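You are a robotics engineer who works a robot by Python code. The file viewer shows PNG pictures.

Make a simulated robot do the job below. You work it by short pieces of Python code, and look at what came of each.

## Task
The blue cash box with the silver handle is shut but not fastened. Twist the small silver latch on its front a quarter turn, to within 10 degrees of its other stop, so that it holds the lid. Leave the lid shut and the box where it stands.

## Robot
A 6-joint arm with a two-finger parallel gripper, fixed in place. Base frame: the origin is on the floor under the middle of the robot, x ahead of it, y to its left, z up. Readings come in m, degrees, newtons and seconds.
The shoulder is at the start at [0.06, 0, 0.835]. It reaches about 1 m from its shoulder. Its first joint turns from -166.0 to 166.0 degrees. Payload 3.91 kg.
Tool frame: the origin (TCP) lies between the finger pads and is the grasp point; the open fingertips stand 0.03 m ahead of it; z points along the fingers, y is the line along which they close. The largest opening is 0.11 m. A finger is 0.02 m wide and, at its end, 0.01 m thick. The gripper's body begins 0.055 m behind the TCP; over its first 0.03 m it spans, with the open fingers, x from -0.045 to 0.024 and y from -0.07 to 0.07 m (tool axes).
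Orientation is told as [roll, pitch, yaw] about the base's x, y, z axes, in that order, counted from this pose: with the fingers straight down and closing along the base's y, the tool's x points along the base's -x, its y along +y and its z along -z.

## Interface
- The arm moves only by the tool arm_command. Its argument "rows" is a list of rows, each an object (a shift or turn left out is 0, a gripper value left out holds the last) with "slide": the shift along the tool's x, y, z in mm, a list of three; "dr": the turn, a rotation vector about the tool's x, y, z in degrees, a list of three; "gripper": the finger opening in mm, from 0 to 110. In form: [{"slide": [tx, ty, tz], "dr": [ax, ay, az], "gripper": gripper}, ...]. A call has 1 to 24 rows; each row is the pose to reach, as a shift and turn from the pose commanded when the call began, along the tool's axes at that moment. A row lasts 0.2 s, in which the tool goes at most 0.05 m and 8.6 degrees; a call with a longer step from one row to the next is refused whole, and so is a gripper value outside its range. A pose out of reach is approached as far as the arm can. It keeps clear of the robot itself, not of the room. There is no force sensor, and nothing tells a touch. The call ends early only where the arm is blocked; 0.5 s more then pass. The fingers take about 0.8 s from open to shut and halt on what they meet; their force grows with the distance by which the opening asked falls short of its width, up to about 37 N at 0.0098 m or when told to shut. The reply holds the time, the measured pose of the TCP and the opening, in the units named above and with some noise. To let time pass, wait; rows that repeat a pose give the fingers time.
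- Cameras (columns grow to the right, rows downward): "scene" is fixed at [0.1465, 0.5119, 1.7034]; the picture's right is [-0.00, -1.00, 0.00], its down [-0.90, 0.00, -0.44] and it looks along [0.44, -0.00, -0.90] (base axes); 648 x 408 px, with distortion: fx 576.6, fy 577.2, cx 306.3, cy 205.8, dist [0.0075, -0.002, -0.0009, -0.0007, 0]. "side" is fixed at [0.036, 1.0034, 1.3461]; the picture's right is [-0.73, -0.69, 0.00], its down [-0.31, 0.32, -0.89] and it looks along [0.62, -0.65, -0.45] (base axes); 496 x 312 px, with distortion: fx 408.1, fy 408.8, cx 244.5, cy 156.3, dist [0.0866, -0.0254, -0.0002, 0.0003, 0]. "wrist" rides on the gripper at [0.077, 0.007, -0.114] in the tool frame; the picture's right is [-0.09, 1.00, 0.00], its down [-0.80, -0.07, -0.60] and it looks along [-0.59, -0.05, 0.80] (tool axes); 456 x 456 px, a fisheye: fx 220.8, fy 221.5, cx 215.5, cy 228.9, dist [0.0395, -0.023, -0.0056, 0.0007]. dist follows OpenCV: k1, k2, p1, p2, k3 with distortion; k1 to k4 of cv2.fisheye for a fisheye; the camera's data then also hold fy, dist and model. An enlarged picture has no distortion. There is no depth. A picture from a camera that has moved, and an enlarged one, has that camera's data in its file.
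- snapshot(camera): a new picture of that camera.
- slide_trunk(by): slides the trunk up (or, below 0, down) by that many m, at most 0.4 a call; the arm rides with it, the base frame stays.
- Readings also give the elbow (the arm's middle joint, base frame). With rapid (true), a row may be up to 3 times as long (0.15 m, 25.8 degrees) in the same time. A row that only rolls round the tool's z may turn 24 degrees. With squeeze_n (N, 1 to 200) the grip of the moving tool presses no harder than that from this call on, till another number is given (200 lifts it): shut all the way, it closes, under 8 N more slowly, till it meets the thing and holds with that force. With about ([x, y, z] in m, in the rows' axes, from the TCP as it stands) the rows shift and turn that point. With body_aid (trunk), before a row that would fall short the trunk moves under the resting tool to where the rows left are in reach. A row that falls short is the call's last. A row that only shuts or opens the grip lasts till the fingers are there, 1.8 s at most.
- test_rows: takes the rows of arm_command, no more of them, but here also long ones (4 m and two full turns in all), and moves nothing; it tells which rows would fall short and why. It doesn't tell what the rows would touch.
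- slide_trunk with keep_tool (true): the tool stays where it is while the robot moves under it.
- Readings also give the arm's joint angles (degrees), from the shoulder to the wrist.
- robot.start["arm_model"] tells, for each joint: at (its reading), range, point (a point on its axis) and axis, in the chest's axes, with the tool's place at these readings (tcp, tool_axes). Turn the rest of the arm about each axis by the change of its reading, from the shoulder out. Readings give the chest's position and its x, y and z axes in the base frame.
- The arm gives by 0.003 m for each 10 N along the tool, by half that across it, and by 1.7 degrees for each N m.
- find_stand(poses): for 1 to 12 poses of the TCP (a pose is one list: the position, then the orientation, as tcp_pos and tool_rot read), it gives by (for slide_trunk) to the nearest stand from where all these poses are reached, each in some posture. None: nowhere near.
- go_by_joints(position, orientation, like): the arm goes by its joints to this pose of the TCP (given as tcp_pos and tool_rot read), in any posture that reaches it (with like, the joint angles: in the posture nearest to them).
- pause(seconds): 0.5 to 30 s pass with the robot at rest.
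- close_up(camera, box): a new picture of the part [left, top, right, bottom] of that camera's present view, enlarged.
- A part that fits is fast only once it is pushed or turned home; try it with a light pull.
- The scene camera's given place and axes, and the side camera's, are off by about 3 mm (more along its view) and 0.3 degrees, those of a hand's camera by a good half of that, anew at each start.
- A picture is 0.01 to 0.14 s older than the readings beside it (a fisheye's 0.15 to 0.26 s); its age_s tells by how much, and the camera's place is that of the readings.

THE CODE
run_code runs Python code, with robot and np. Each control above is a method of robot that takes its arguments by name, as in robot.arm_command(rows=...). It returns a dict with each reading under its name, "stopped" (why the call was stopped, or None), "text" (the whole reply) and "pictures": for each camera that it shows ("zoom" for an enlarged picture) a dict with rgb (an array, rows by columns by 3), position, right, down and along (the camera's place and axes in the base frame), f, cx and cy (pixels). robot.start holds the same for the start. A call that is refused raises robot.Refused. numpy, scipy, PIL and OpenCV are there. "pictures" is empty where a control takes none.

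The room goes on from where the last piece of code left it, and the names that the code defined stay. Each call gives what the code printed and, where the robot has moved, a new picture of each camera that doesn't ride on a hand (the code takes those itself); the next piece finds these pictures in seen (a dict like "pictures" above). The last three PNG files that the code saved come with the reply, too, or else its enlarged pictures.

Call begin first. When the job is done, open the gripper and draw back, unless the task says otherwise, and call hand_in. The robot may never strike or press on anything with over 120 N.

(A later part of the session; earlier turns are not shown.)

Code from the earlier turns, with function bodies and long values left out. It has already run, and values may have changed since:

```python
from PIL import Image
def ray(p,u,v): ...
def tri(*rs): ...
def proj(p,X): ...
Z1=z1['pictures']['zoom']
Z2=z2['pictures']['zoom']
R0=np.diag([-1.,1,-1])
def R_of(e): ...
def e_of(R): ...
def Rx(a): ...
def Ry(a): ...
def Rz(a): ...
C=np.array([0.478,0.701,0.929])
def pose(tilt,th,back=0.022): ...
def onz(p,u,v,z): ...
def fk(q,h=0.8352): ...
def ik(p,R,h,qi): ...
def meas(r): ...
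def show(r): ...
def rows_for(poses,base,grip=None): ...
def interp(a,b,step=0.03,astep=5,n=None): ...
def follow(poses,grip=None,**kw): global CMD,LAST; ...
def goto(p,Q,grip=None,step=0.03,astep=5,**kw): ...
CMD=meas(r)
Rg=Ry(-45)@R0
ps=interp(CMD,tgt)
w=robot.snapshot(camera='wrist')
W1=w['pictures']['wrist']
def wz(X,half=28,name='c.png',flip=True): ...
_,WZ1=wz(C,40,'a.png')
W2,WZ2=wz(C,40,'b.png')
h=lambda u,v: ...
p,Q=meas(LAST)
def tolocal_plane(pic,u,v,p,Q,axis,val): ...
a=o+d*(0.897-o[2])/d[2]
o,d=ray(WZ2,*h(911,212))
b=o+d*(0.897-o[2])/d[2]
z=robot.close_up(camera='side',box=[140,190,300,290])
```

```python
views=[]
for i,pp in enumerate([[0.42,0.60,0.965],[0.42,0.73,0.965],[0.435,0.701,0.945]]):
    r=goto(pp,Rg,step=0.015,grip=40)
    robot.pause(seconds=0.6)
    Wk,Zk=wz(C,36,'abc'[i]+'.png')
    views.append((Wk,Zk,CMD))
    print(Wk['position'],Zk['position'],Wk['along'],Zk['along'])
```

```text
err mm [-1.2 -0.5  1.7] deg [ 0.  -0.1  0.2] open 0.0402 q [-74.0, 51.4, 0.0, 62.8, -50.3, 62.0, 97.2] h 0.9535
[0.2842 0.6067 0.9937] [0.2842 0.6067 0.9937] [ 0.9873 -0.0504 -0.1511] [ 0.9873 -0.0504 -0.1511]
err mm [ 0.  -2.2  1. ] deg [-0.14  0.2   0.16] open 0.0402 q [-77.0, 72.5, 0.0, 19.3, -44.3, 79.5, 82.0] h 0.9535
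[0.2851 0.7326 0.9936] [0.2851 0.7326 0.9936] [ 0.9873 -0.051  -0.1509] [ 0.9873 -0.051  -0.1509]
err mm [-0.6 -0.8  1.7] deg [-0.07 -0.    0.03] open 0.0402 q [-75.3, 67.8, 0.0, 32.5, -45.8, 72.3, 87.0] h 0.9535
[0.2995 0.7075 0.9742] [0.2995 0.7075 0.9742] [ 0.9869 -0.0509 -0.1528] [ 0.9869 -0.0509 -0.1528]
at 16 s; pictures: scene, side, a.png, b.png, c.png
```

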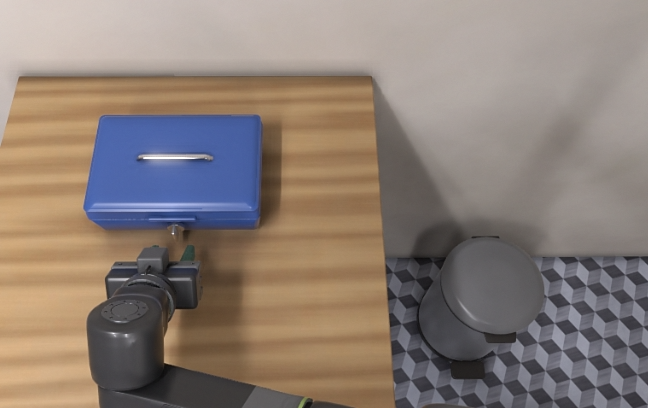

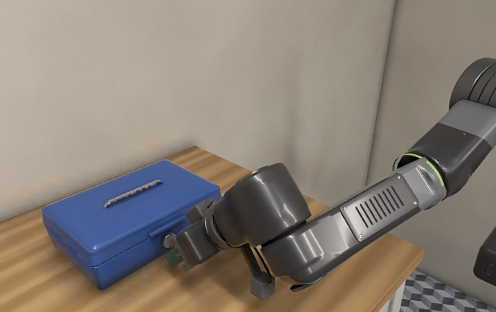

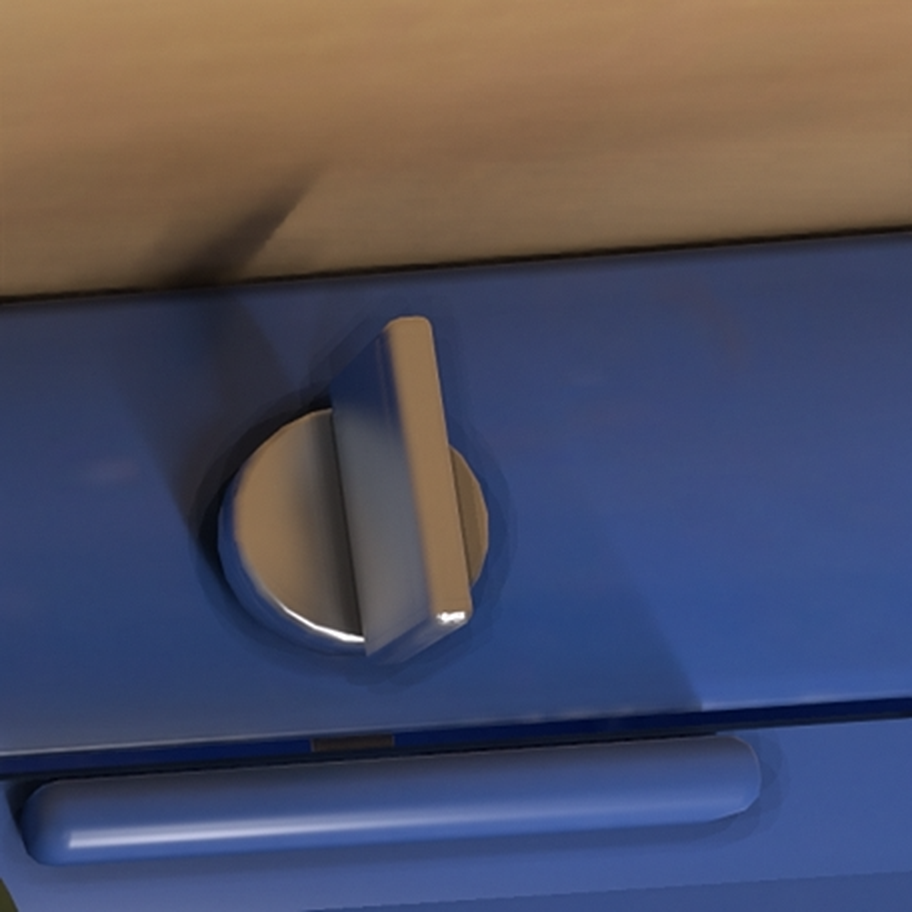

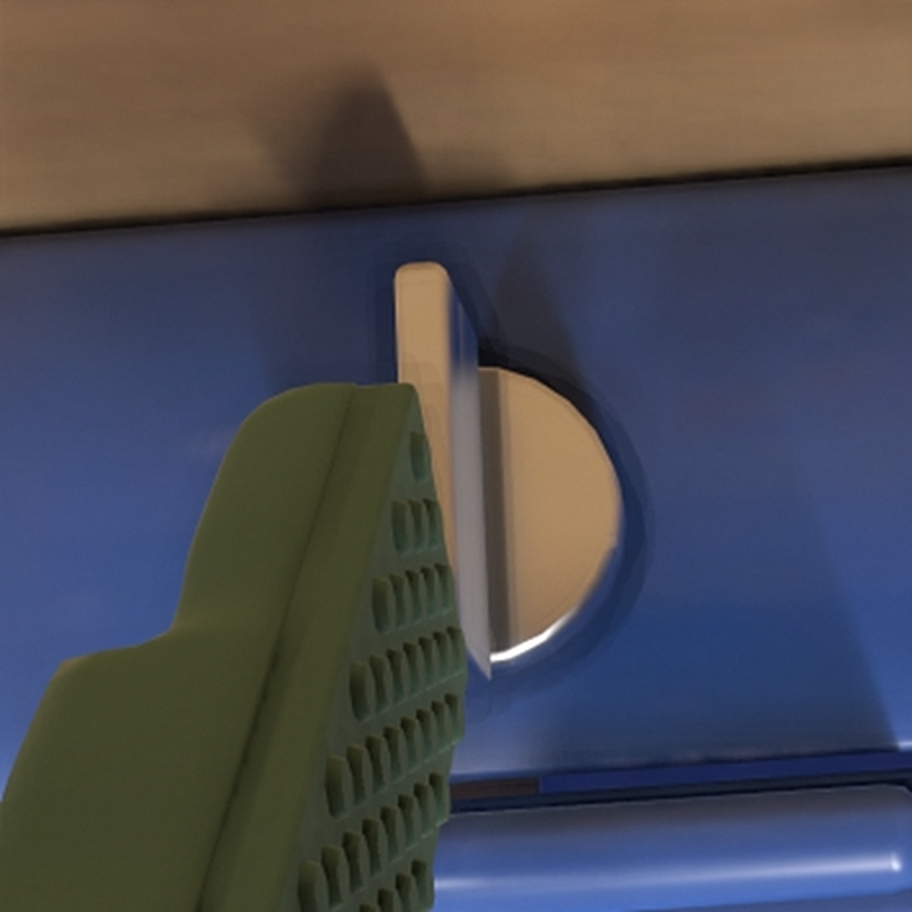

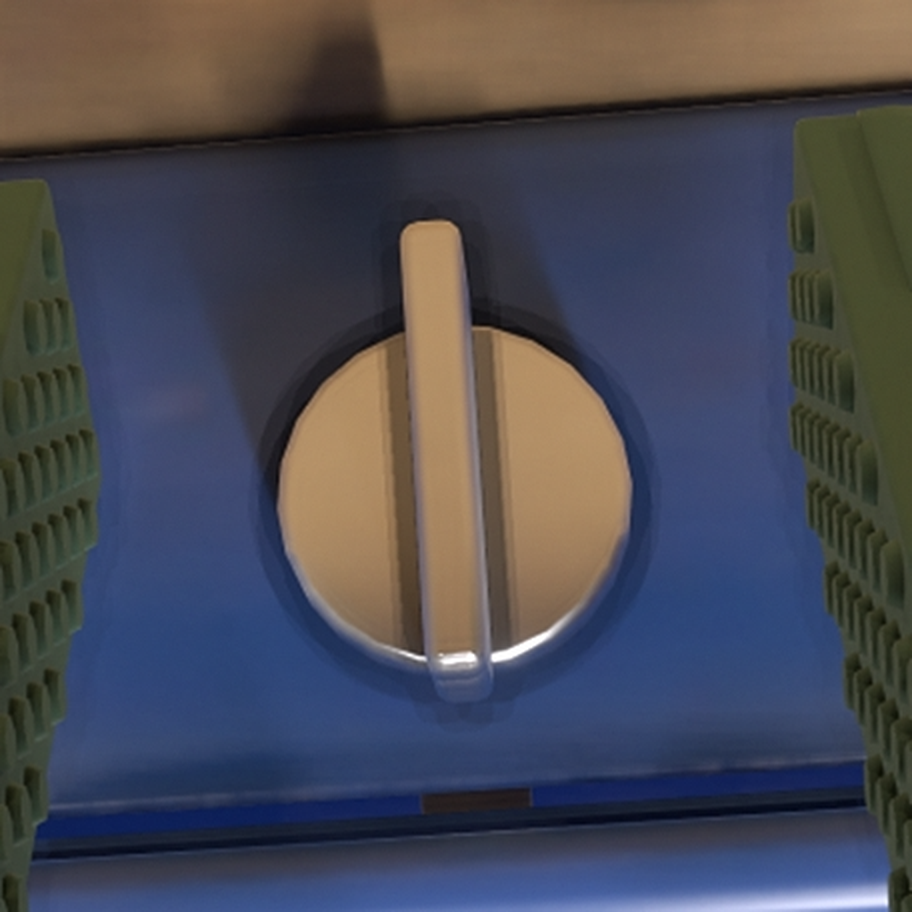

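```python
Za,Zb,Zc=[v[1] for v in views]
print('bot outer',tri(ray(WZ1,*h(432,368)),ray(WZ2,*h(435,280)),ray(Za,*h(408,318)),ray(Zb,*h(420,264)),ray(Zc,*h(430,221))))
print('bot outer ab',tri(ray(Za,*h(408,318)),ray(Zb,*h(420,264))))
print('top outer',tri(ray(WZ1,*h(447,572)),ray(WZ2,*h(455,615)),ray(Za,*h(452,618)),ray(Zc,*h(457,660))))
print('disc',tri(ray(WZ1,*h(438,550)),ray(WZ2,*h(455,518)),ray(Za,*h(360,523)),ray(Zc,*h(455,493))))
print('catch',tri(ray(WZ2,*h(514,765)),ray(Za,*h(394,741)),ray(Zb,*h(540,786)),ray(Zc,*h(531,798))))
def onx(p,u,v,x):
    o,d=ray(p,u,v);return o+d*(x-o[0])/d[0]
for x in (0.486,0.488,0.49):
    print(x,onx(Zc,*h(455,493),x),onx(Zc,*h(279,503),x),onx(Zc,*h(631,483),x))
for x in (0.47,0.472,0.474):
    print(x,onx(Zc,*h(430,221),x),onx(Zc,*h(457,664),x),onx(Zc,*h(411,440),x),onx(Zc,*h(476,436),x))
p,Q=meas(LAST)
print('finger corners',tolocal_plane(Zc,*h(47,181),p,Q,2,0.03),tolocal_plane(Zc,*h(795,120),p,Q,2,0.03))
z=robot.close_up(camera='side',box=[140,210,220,280]);Zs=z['pictures']['zoom']
Image.fromarray(Zs['rgb']).resize((992,624),Image.LANCZOS).save('b.png')
z=robot.close_up(camera='scene',box=[130,205,220,275]);Zt=z['pictures']['zoom']
Image.fromarray(Zt['rgb']).save('a.png')
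for sy in (0.02,0.03,-0.02,-0.03):
  for sx in (0.01,-0.01):
    X=p+Q@np.array([sx,sy,0.03]);print(sx,sy,X,proj(Zs,X)*2,proj(Zt,X))
```

```text
bot outer (array([0.4691, 0.6997, 0.9143]), [0.0005, 0.0004, 0.0004, 0.0013, 0.0007])
bot outer ab (array([0.4679, 0.6986, 0.9149]), [0.0001, 0.0001])
top outer (array([0.4701, 0.7   , 0.9429]), [0.0003, 0.0001, 0.0003, 0.0003])
disc (array([0.4854, 0.7   , 0.9283]), [0.0002, 0.0002, 0.0002, 0.0002])
catch (array([0.4914, 0.7032, 0.9495]), [0.0005, 0.0003, 0.001, 0.0008])
0.486 [0.486  0.7002 0.9282] [0.486  0.6877 0.928 ] [0.486  0.7126 0.9285]
0.488 [0.488  0.7001 0.9277] [0.488  0.6875 0.9275] [0.488  0.7126 0.928 ]
0.49 [0.49   0.7001 0.9272] [0.49   0.6873 0.927 ] [0.49   0.7127 0.9275]
0.47 [0.47   0.7003 0.9138] [0.47   0.7003 0.9433] [0.47   0.6982 0.9284] [0.47   0.7024 0.9285]
0.472 [0.472  0.7003 0.9131] [0.472  0.7002 0.943 ] [0.472  0.6981 0.9279] [0.472  0.7024 0.928 ]
0.474 [0.474  0.7002 0.9124] [0.474  0.7001 0.9426] [0.474  0.698  0.9274] [0.474  0.7023 0.9274]
finger corners [ 0.0113 -0.0207  0.03  ] [0.0112 0.0222 0.03  ]
0.01 0.02 [0.4485 0.7202 0.9184] [[462.9127 479.8465]] [[246.7685 313.692 ]]
-0.01 0.02 [0.4627 0.7202 0.9325] [[405.4461 377.4155]] [[239.8532 238.9167]]
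0.01 0.03 [0.4485 0.7302 0.9184] [[415.9878 509.0257]] [[206.3107 313.89  ]]
-0.01 0.03 [0.4627 0.7302 0.9325] [[358.1031 405.4193]] [[199.0816 239.1154]]
0.01 -0.02 [0.4486 0.6802 0.9184] [[641.3099 368.9139]] [[408.5897 312.8998]]
-0.01 -0.02 [0.4627 0.6802 0.9326] [[585.4669 270.9316]] [[402.9296 238.122 ]]
0.01 -0.03 [0.4486 0.6702 0.9185] [[683.7206 342.5418]] [[449.0425 312.7018]]
-0.01 -0.03 [0.4627 0.6702 0.9326] [[628.2714 245.6123]] [[443.6962 237.9234]]
at 16 s; pictures: b.png, a.png
```

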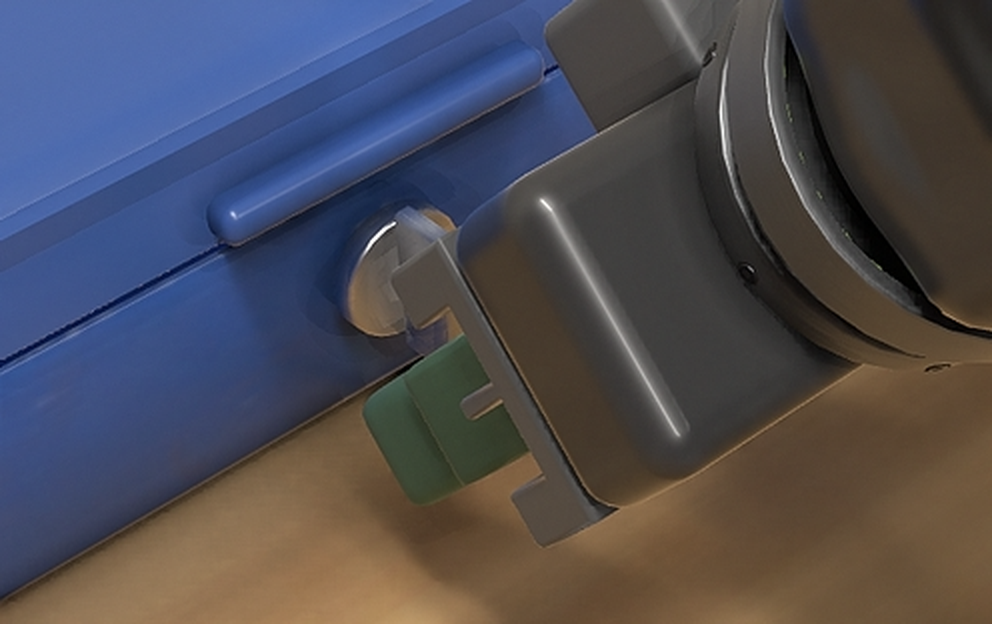

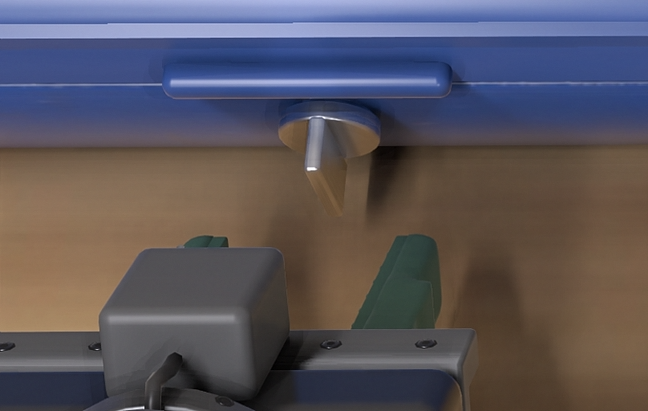

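```python
def looks(X=None,half=36):
    global Zw,Zs,Zt
    X=C if X is None else X
    _,Zw=wz(X,half,'c.png')
    Zs=robot.close_up(camera='side',box=[140,210,220,280])['pictures']['zoom']
    Image.fromarray(Zs['rgb']).resize((992,624),Image.LANCZOS).save('b.png')
    Zt=robot.close_up(camera='scene',box=[130,205,220,275])['pictures']['zoom']
    Image.fromarray(Zt['rgb']).save('a.png')
r=follow([CMD]*4,grip=16)
r=goto([0.456,0.7003,0.9415],Rg,step=0.004,grip=16)
robot.pause(seconds=0.5)
looks()
```

```text
err mm [-0.2 -0.7  2.2] deg [-0.21 -0.    0.09] open 0.0156 q [-75.3, 68.0, 0.0, 32.2, -45.7, 72.5, 86.8] h 0.9535
err mm [0.1 0.3 0.9] deg [-0.21 -0.    0.09] open 0.0156 q [-73.7, 69.4, 0.0, 29.8, -45.4, 72.0, 84.9] h 0.9535
at 19 s; pictures: scene, side, c.png, b.png, a.png
```

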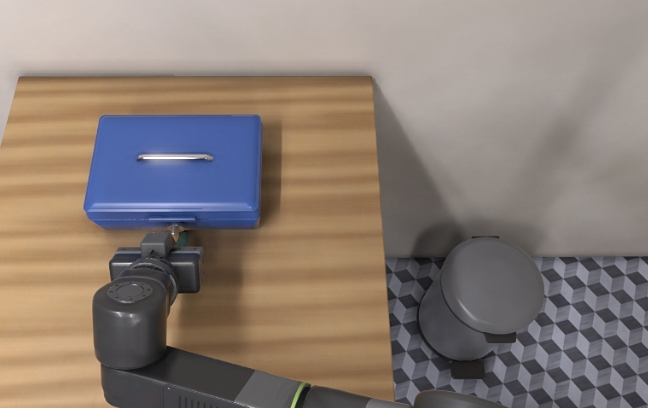

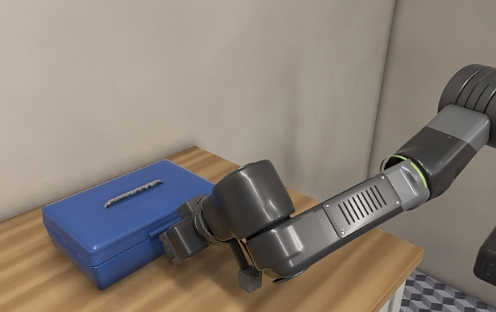

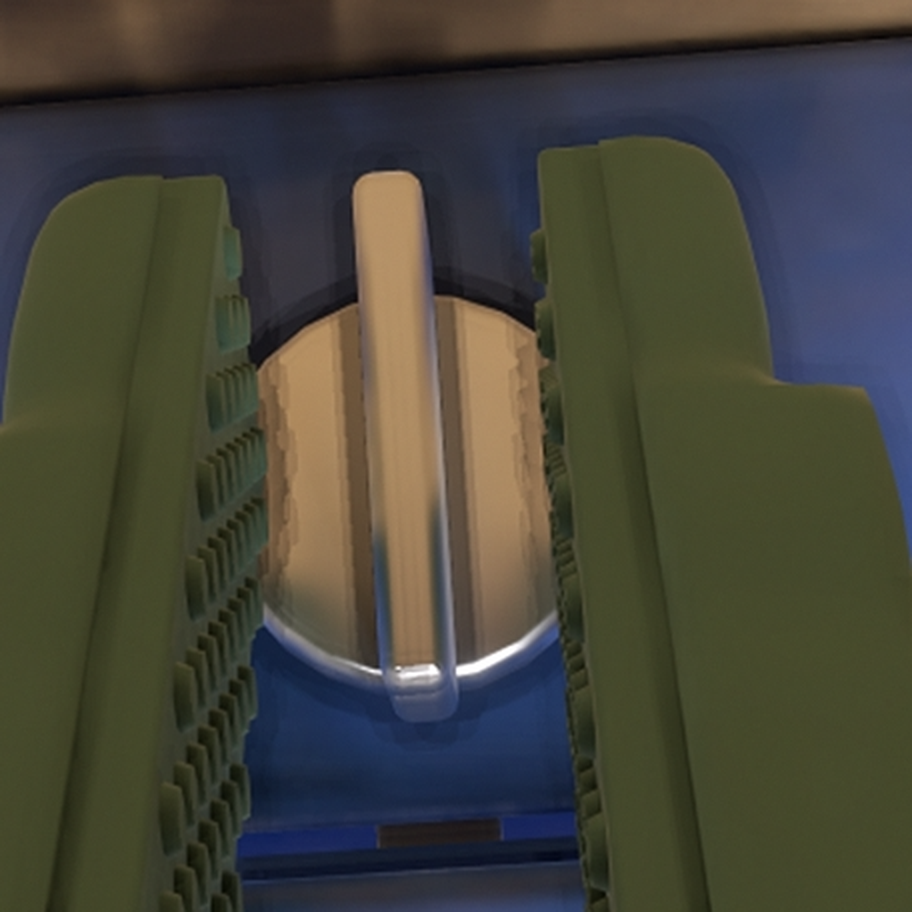

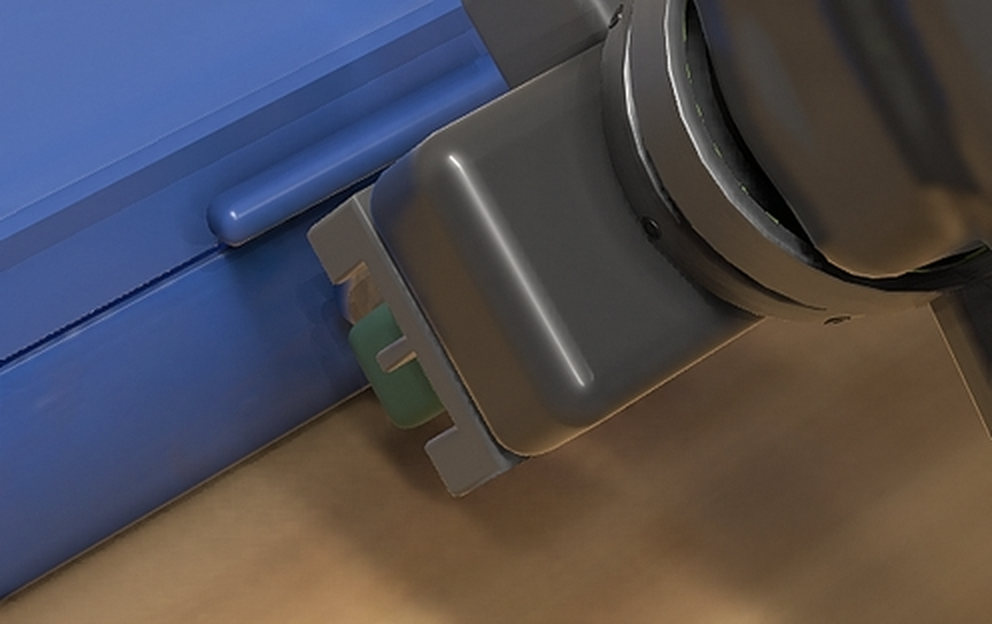

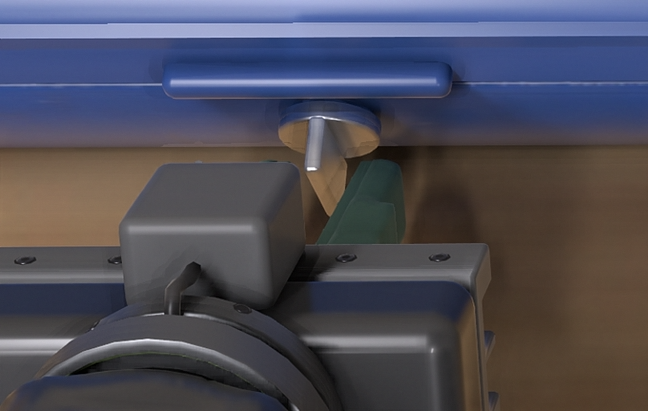

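```python
r=goto([0.4602,0.7003,0.9415],Rg,step=0.002,grip=16)
r=follow([CMD]*3,grip=8)
r=follow([CMD]*8,grip=0,squeeze_n=10)
r=robot.pause(seconds=0.5);show(r)
G0=(CMD[0].copy(),CMD[1].copy())
looks()
```

```text
err mm [ 1.   1.1 -1. ] deg [-0.21 -0.    0.09] open 0.0156 q [-73.4, 69.9, 0.0, 28.8, -45.3, 72.2, 84.3] h 0.9535
err mm [-0.3 -1.2  2. ] deg [0.21 0.2  0.21] open 0.0076 q [-73.4, 69.4, 0.0, 29.7, -45.3, 71.5, 84.9] h 0.9535
err mm [-0.4 -0.8  1.6] deg [-0.  -0.2  0. ] open 0.004 q [-73.4, 69.6, 0.0, 29.6, -45.7, 71.7, 84.9] h 0.9535
{'stopped': None, 'time': 23.8, 'tcp_pos': [0.4598, 0.6995, 0.9431], 'tool_rot': [0.0, -45.2, 0.0], 'opening': 0.004, 'joint angles': [-73.4, 69.6, 0.0, 29.6, -45.7, 71.7, 84.9], 'chest position': [-0.0, 0.002, 0.9535]}
at 24 s; pictures: scene, side, c.png, b.png, a.png
```

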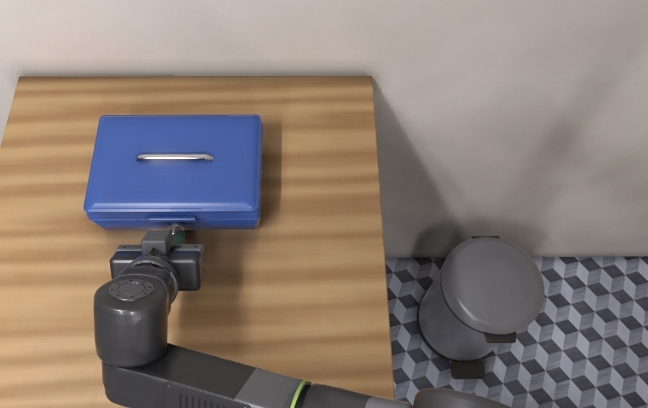

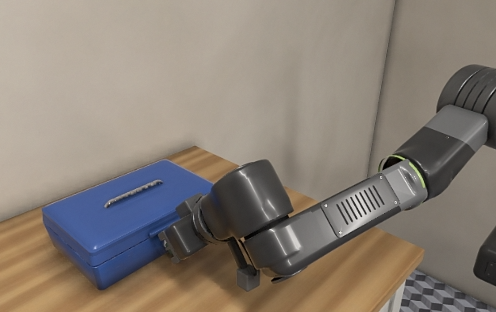

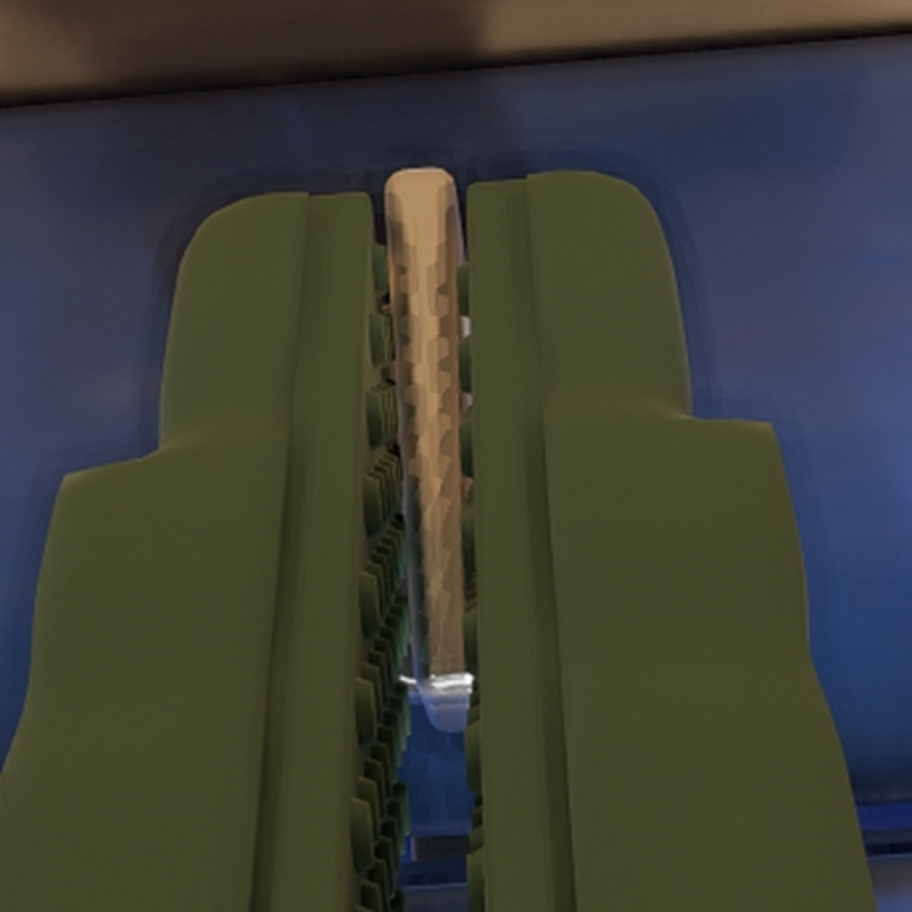

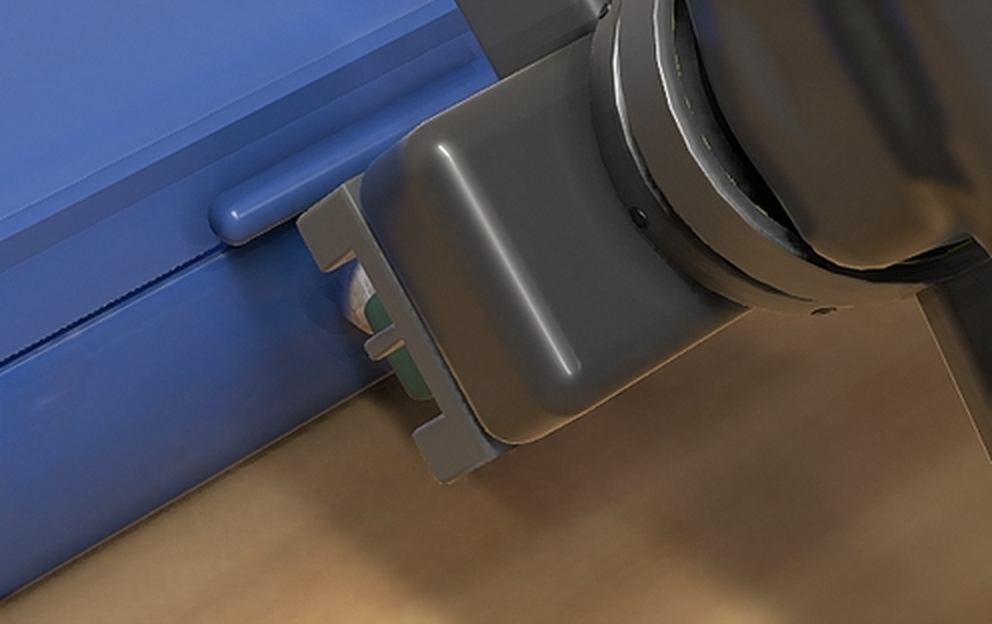

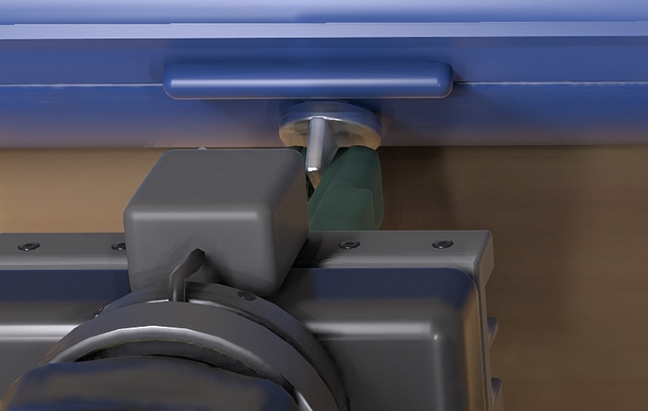

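```python
AXP=np.array([0.48,0.7003,0.9274])
def tw(th):
    return (AXP+Rx(th)@(G0[0]-AXP),Rx(th)@G0[1])
def twist(a,b,step=1.5,**kw):
    n=int(np.ceil(abs(b-a)/step))
    return follow([tw(t) for t in np.linspace(a,b,n+1)[1:]],**kw)
r=twist(0,6,1.0)
r=robot.pause(seconds=0.5);show(r)
looks()
```

```text
err mm [ 0.5 -0.   0.6] deg [-0.28 -0.29  0.02] open 0.004 q [-73.1, 66.7, 0.0, 36.0, -46.6, 65.0, 91.3] h 0.9535
{'stopped': None, 'time': 25.7, 'tcp_pos': [0.4607, 0.6988, 0.942], 'tool_rot': [8.1, -45.0, -5.7], 'opening': 0.004, 'joint angles': [-73.1, 66.6, 0.0, 36.0, -46.6, 65.0, 91.4], 'chest position': [0.0003, 0.002, 0.9535]}
at 26 s; pictures: scene, side, c.png, b.png, a.png
```

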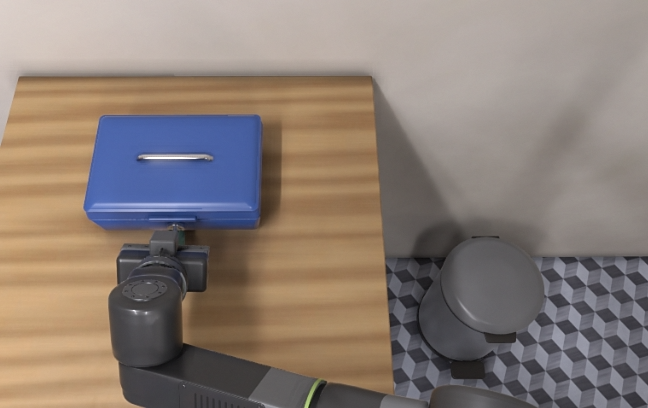

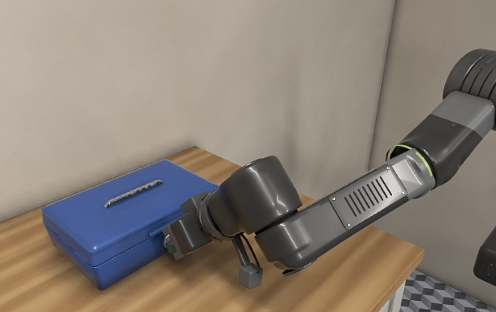

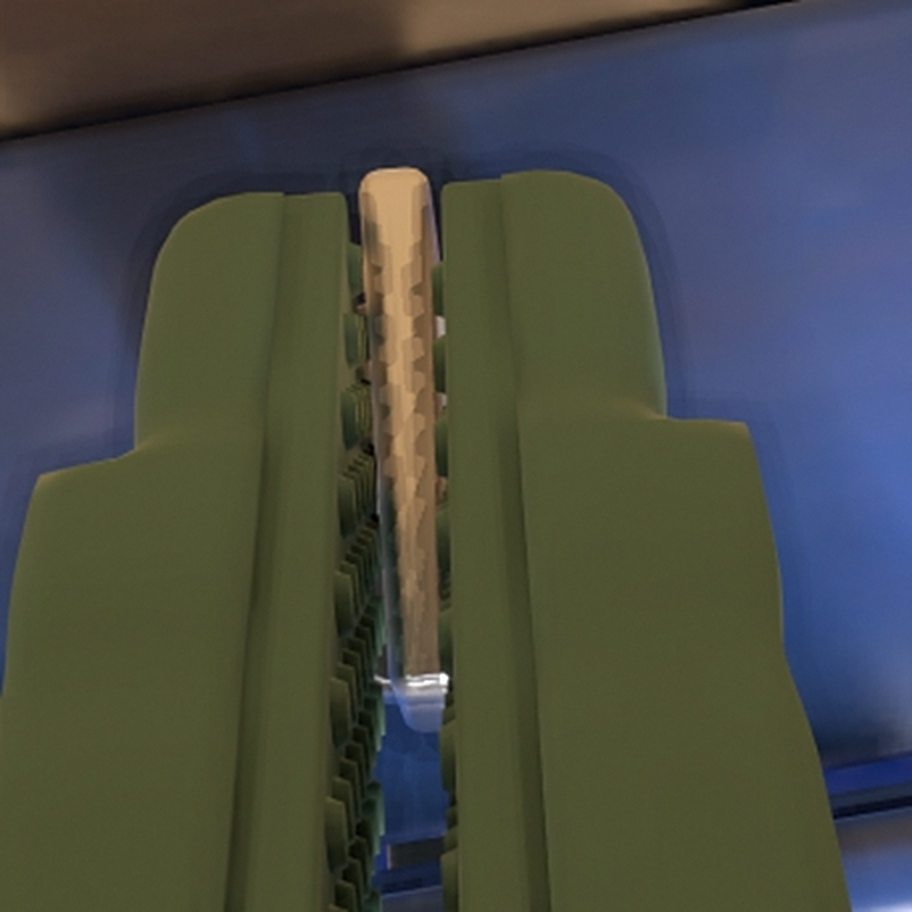

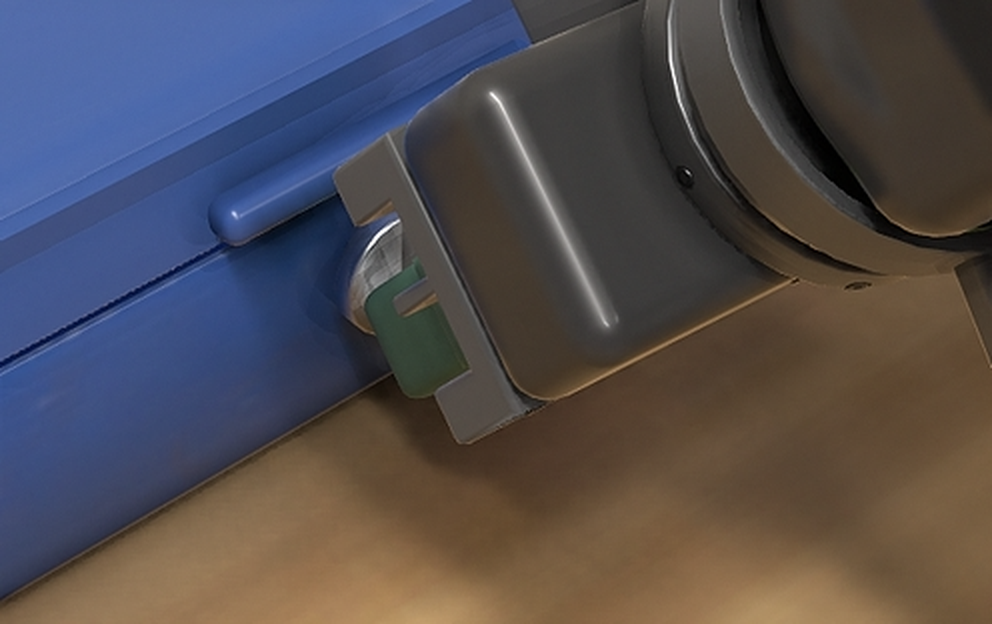

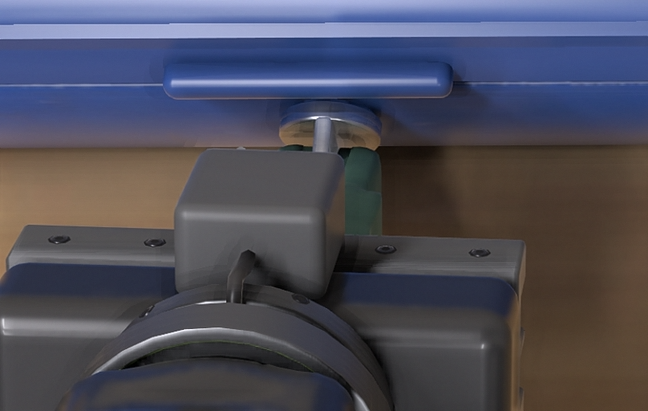

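```python
BODY=np.array([[x,y,z] for x in (-0.045,0.024) for y in (-0.07,0.07) for z in (-0.055,-0.085)]+[[0.077+a,0.007+b,-0.114+c] for a in (-.02,.02) for b in (-.02,.02) for c in (-.025,.02)])
def low(P): 
    X=P[0]+BODY@P[1].T;return X[:8,2].min().round(4),X[8:,2].min().round(4)
for t in (30,35,40,45,50): print(t,low(tw(t)))
print(robot.test_rows(rows=rows_for([tw(t) for t in np.arange(8,50,2)],CMD))['text'])
r=twist(6,30,1.5)
r=robot.pause(seconds=0.5);show(r)
looks()
```

```text
30 (np.float64(0.9236), np.float64(0.9313))
35 (np.float64(0.9168), np.float64(0.9298))
40 (np.float64(0.91), np.float64(0.9282))
45 (np.float64(0.9034), np.float64(0.9267))
50 (np.float64(0.8969), np.float64(0.9251))
every row is in reach
err mm [-1.  -1.5  0.5] deg [ 0.01  0.07 -0.05] open 0.004 q [-70.2, 58.6, 0.0, 57.5, -61.5, 38.4, 124.9] h 0.9535
{'stopped': None, 'time': 29.7, 'tcp_pos': [0.4592, 0.6918, 0.9401], 'tool_rot': [39.2, -37.8, -26.6], 'opening': 0.004, 'joint angles': [-70.2, 58.6, 0.0, 57.5, -61.5, 38.4, 124.9], 'chest position': [0.0001, 0.0018, 0.9535]}
at 30 s; pictures: scene, side, c.png, b.png, a.png
```

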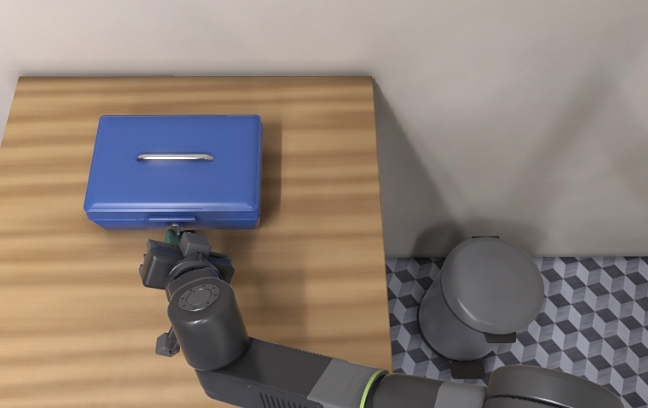

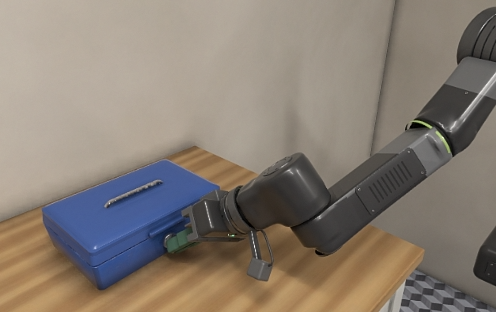

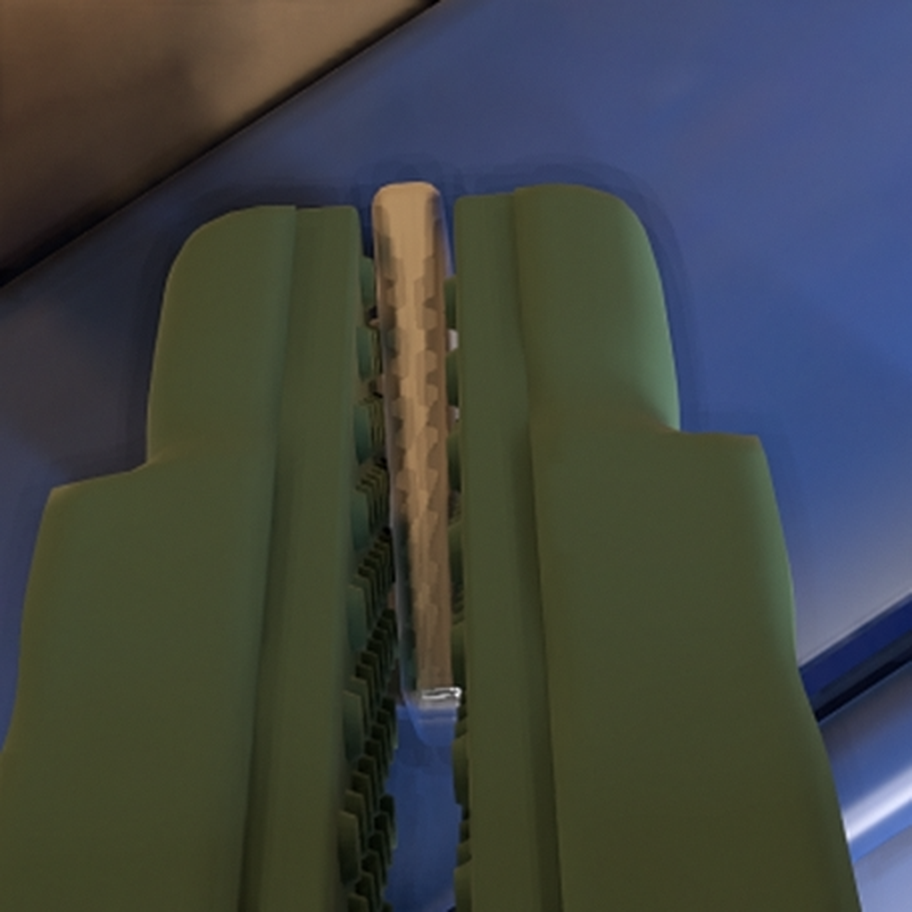

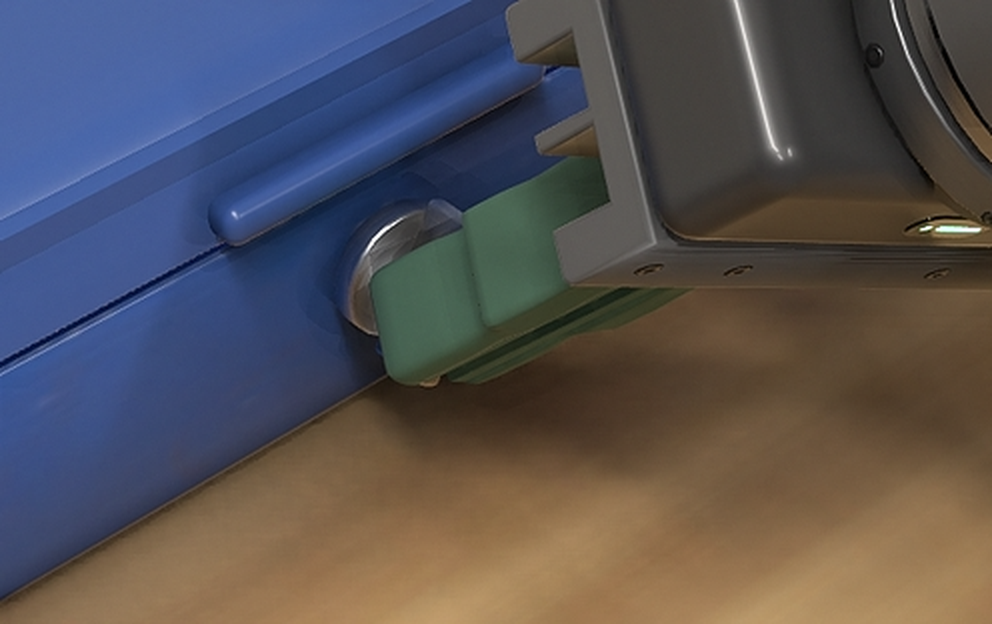

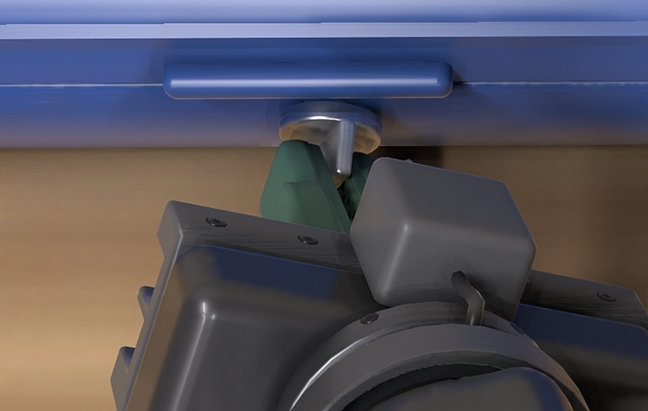

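```python
r=twist(30,44,1.0)
r=robot.pause(seconds=0.5);show(r)
print(low(meas(r)))
r=follow([CMD]*4,grip=12)
looks()
```

```text
err mm [-0.4 -0.2  0.6] deg [ 0.14 -0.13 -0.21] open 0.004 q [-66.7, 56.7, 0.0, 67.1, -88.4, 27.2, 159.6] h 0.9535
{'stopped': None, 'time': 33.3, 'tcp_pos': [0.4598, 0.6903, 0.9381], 'tool_rot': [54.0, -30.6, -35.1], 'opening': 0.004, 'joint angles': [-66.7, 56.7, 0.0, 67.1, -88.3, 27.2, 159.6], 'chest position': [0.0001, 0.0017, 0.9535]}
(np.float64(0.905), np.float64(0.9272))
err mm [ 0.1 -0.2  0.6] deg [ 0.19 -0.04 -0.11] open 0.0118 q [-66.7, 56.7, 0.0, 67.0, -88.0, 27.2, 159.2] h 0.9535
at 35 s; pictures: scene, side, c.png, b.png, a.png
```

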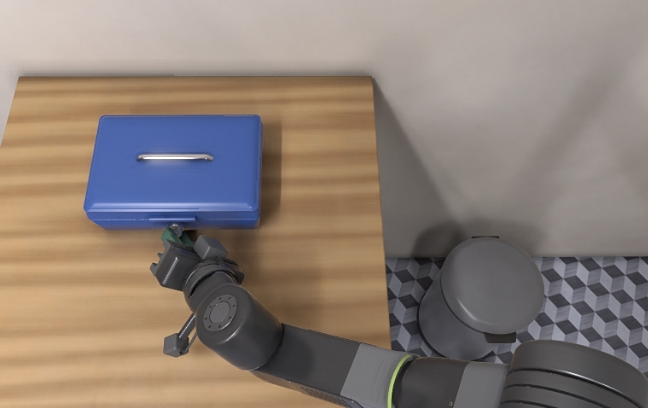

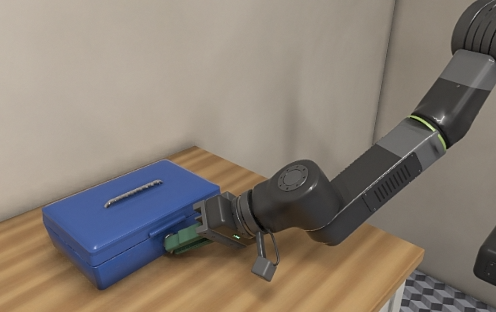

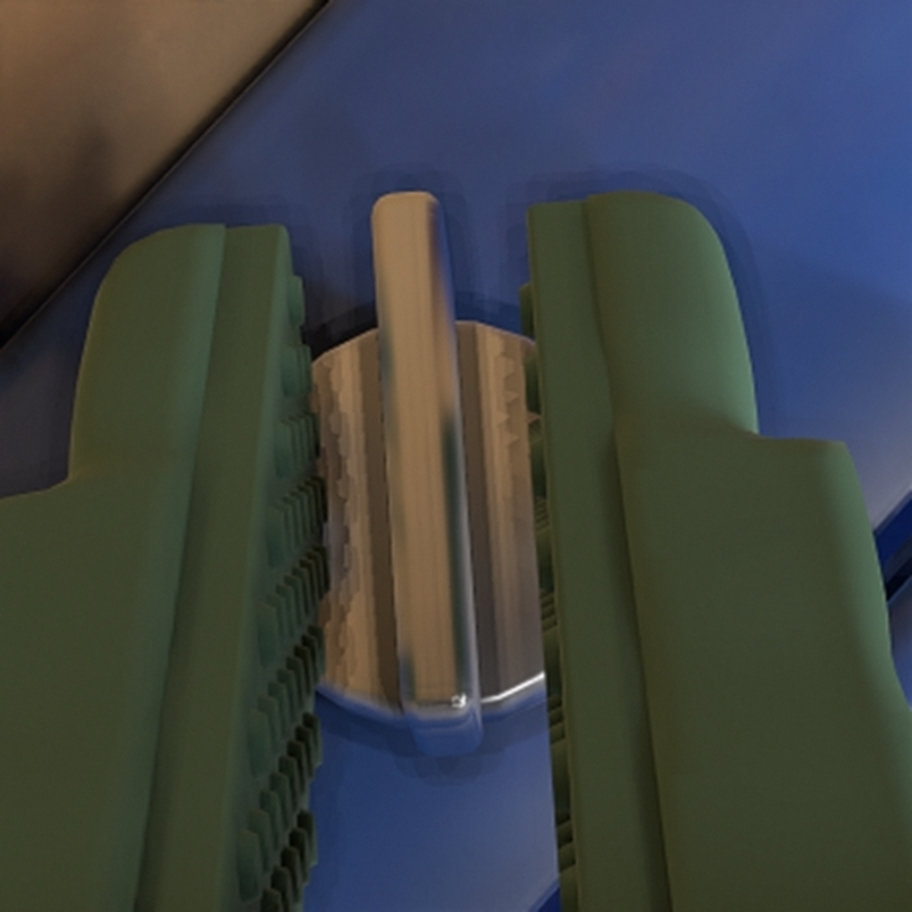

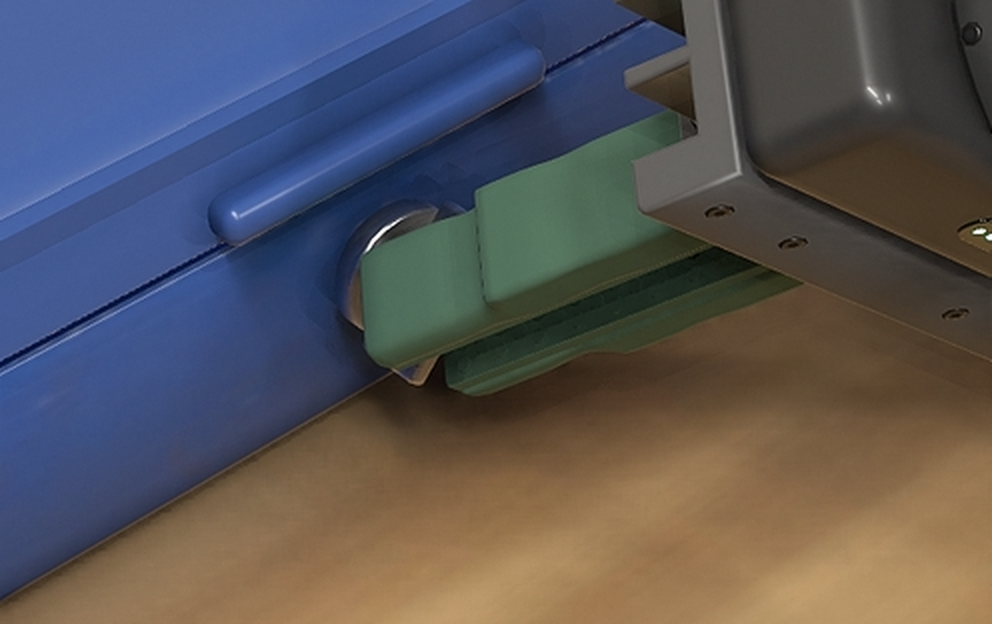

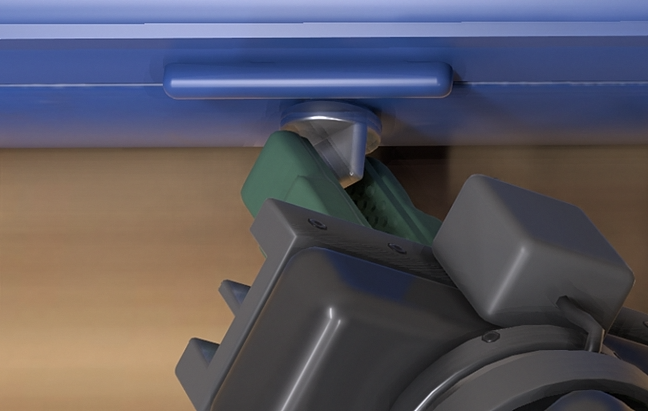

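```python
p1=CMD[0]-0.04*CMD[1][:,2]
r=goto(p1,CMD[1],step=0.005)
Rp=Rx(15)@Ry(-20)@R0
def corner(th):
    t=np.radians(th);return np.array([0.4755,AXP[1]-0.0147*np.sin(t)+0.0018*np.cos(t),AXP[2]+0.0147*np.cos(t)+0.0018*np.sin(t)])
def push(th,off=0.):
    ty=-0.005+0.002*(th-44)/46
    return (corner(th)-Rp@np.array([0.001,ty,0.03+off]),Rp)
pre=(push(44,0.006)[0]+np.array([-0.025,0,0.004]),Rp)
ps=interp(CMD,pre,0.01,3)
print(len(ps),pre[0],robot.test_rows(rows=rows_for(ps+[push(44),push(90)],CMD))['text'])
for P in ps[::2]: print(low(P),(P[0]+0.03*P[1][:,2]).round(3))
r=follow(ps,grip=12)
r=follow([CMD]*5,grip=0,squeeze_n=30)
robot.pause(seconds=0.5)
looks(half=45)
```

```text
err mm [-0.7 -0.8  2. ] deg [ 0.19 -0.04 -0.11] open 0.0118 q [-68.3, 51.8, 0.0, 73.1, -89.6, 28.5, 162.0] h 0.9535
13 [0.4391 0.6874 0.9775] every row is in reach
(np.float64(0.9307), np.float64(0.9532)) [0.453 0.687 0.943]
(np.float64(0.9424), np.float64(0.9652)) [0.453 0.688 0.944]
(np.float64(0.9542), np.float64(0.9774)) [0.452 0.69  0.945]
(np.float64(0.9661), np.float64(0.9899)) [0.451 0.692 0.946]
(np.float64(0.978), np.float64(1.0024)) [0.451 0.693 0.947]
(np.float64(0.9898), np.float64(1.015)) [0.45  0.694 0.949]
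(np.float64(1.0014), np.float64(1.0274)) [0.449 0.695 0.95 ]
err mm [ 0.1 -0.5  2. ] deg [-0.02 -0.01  0.38] open 0.0118 q [-69.2, 59.2, 0.0, 33.2, -14.6, 67.2, 74.9] h 0.9535
err mm [ 0.1 -0.5  2. ] deg [0.28 0.07 0.18] open 0.0002 q [-69.1, 59.0, 0.0, 33.6, -14.4, 66.7, 75.0] h 0.9535
at 43 s; pictures: scene, side, c.png, b.png, a.png
```

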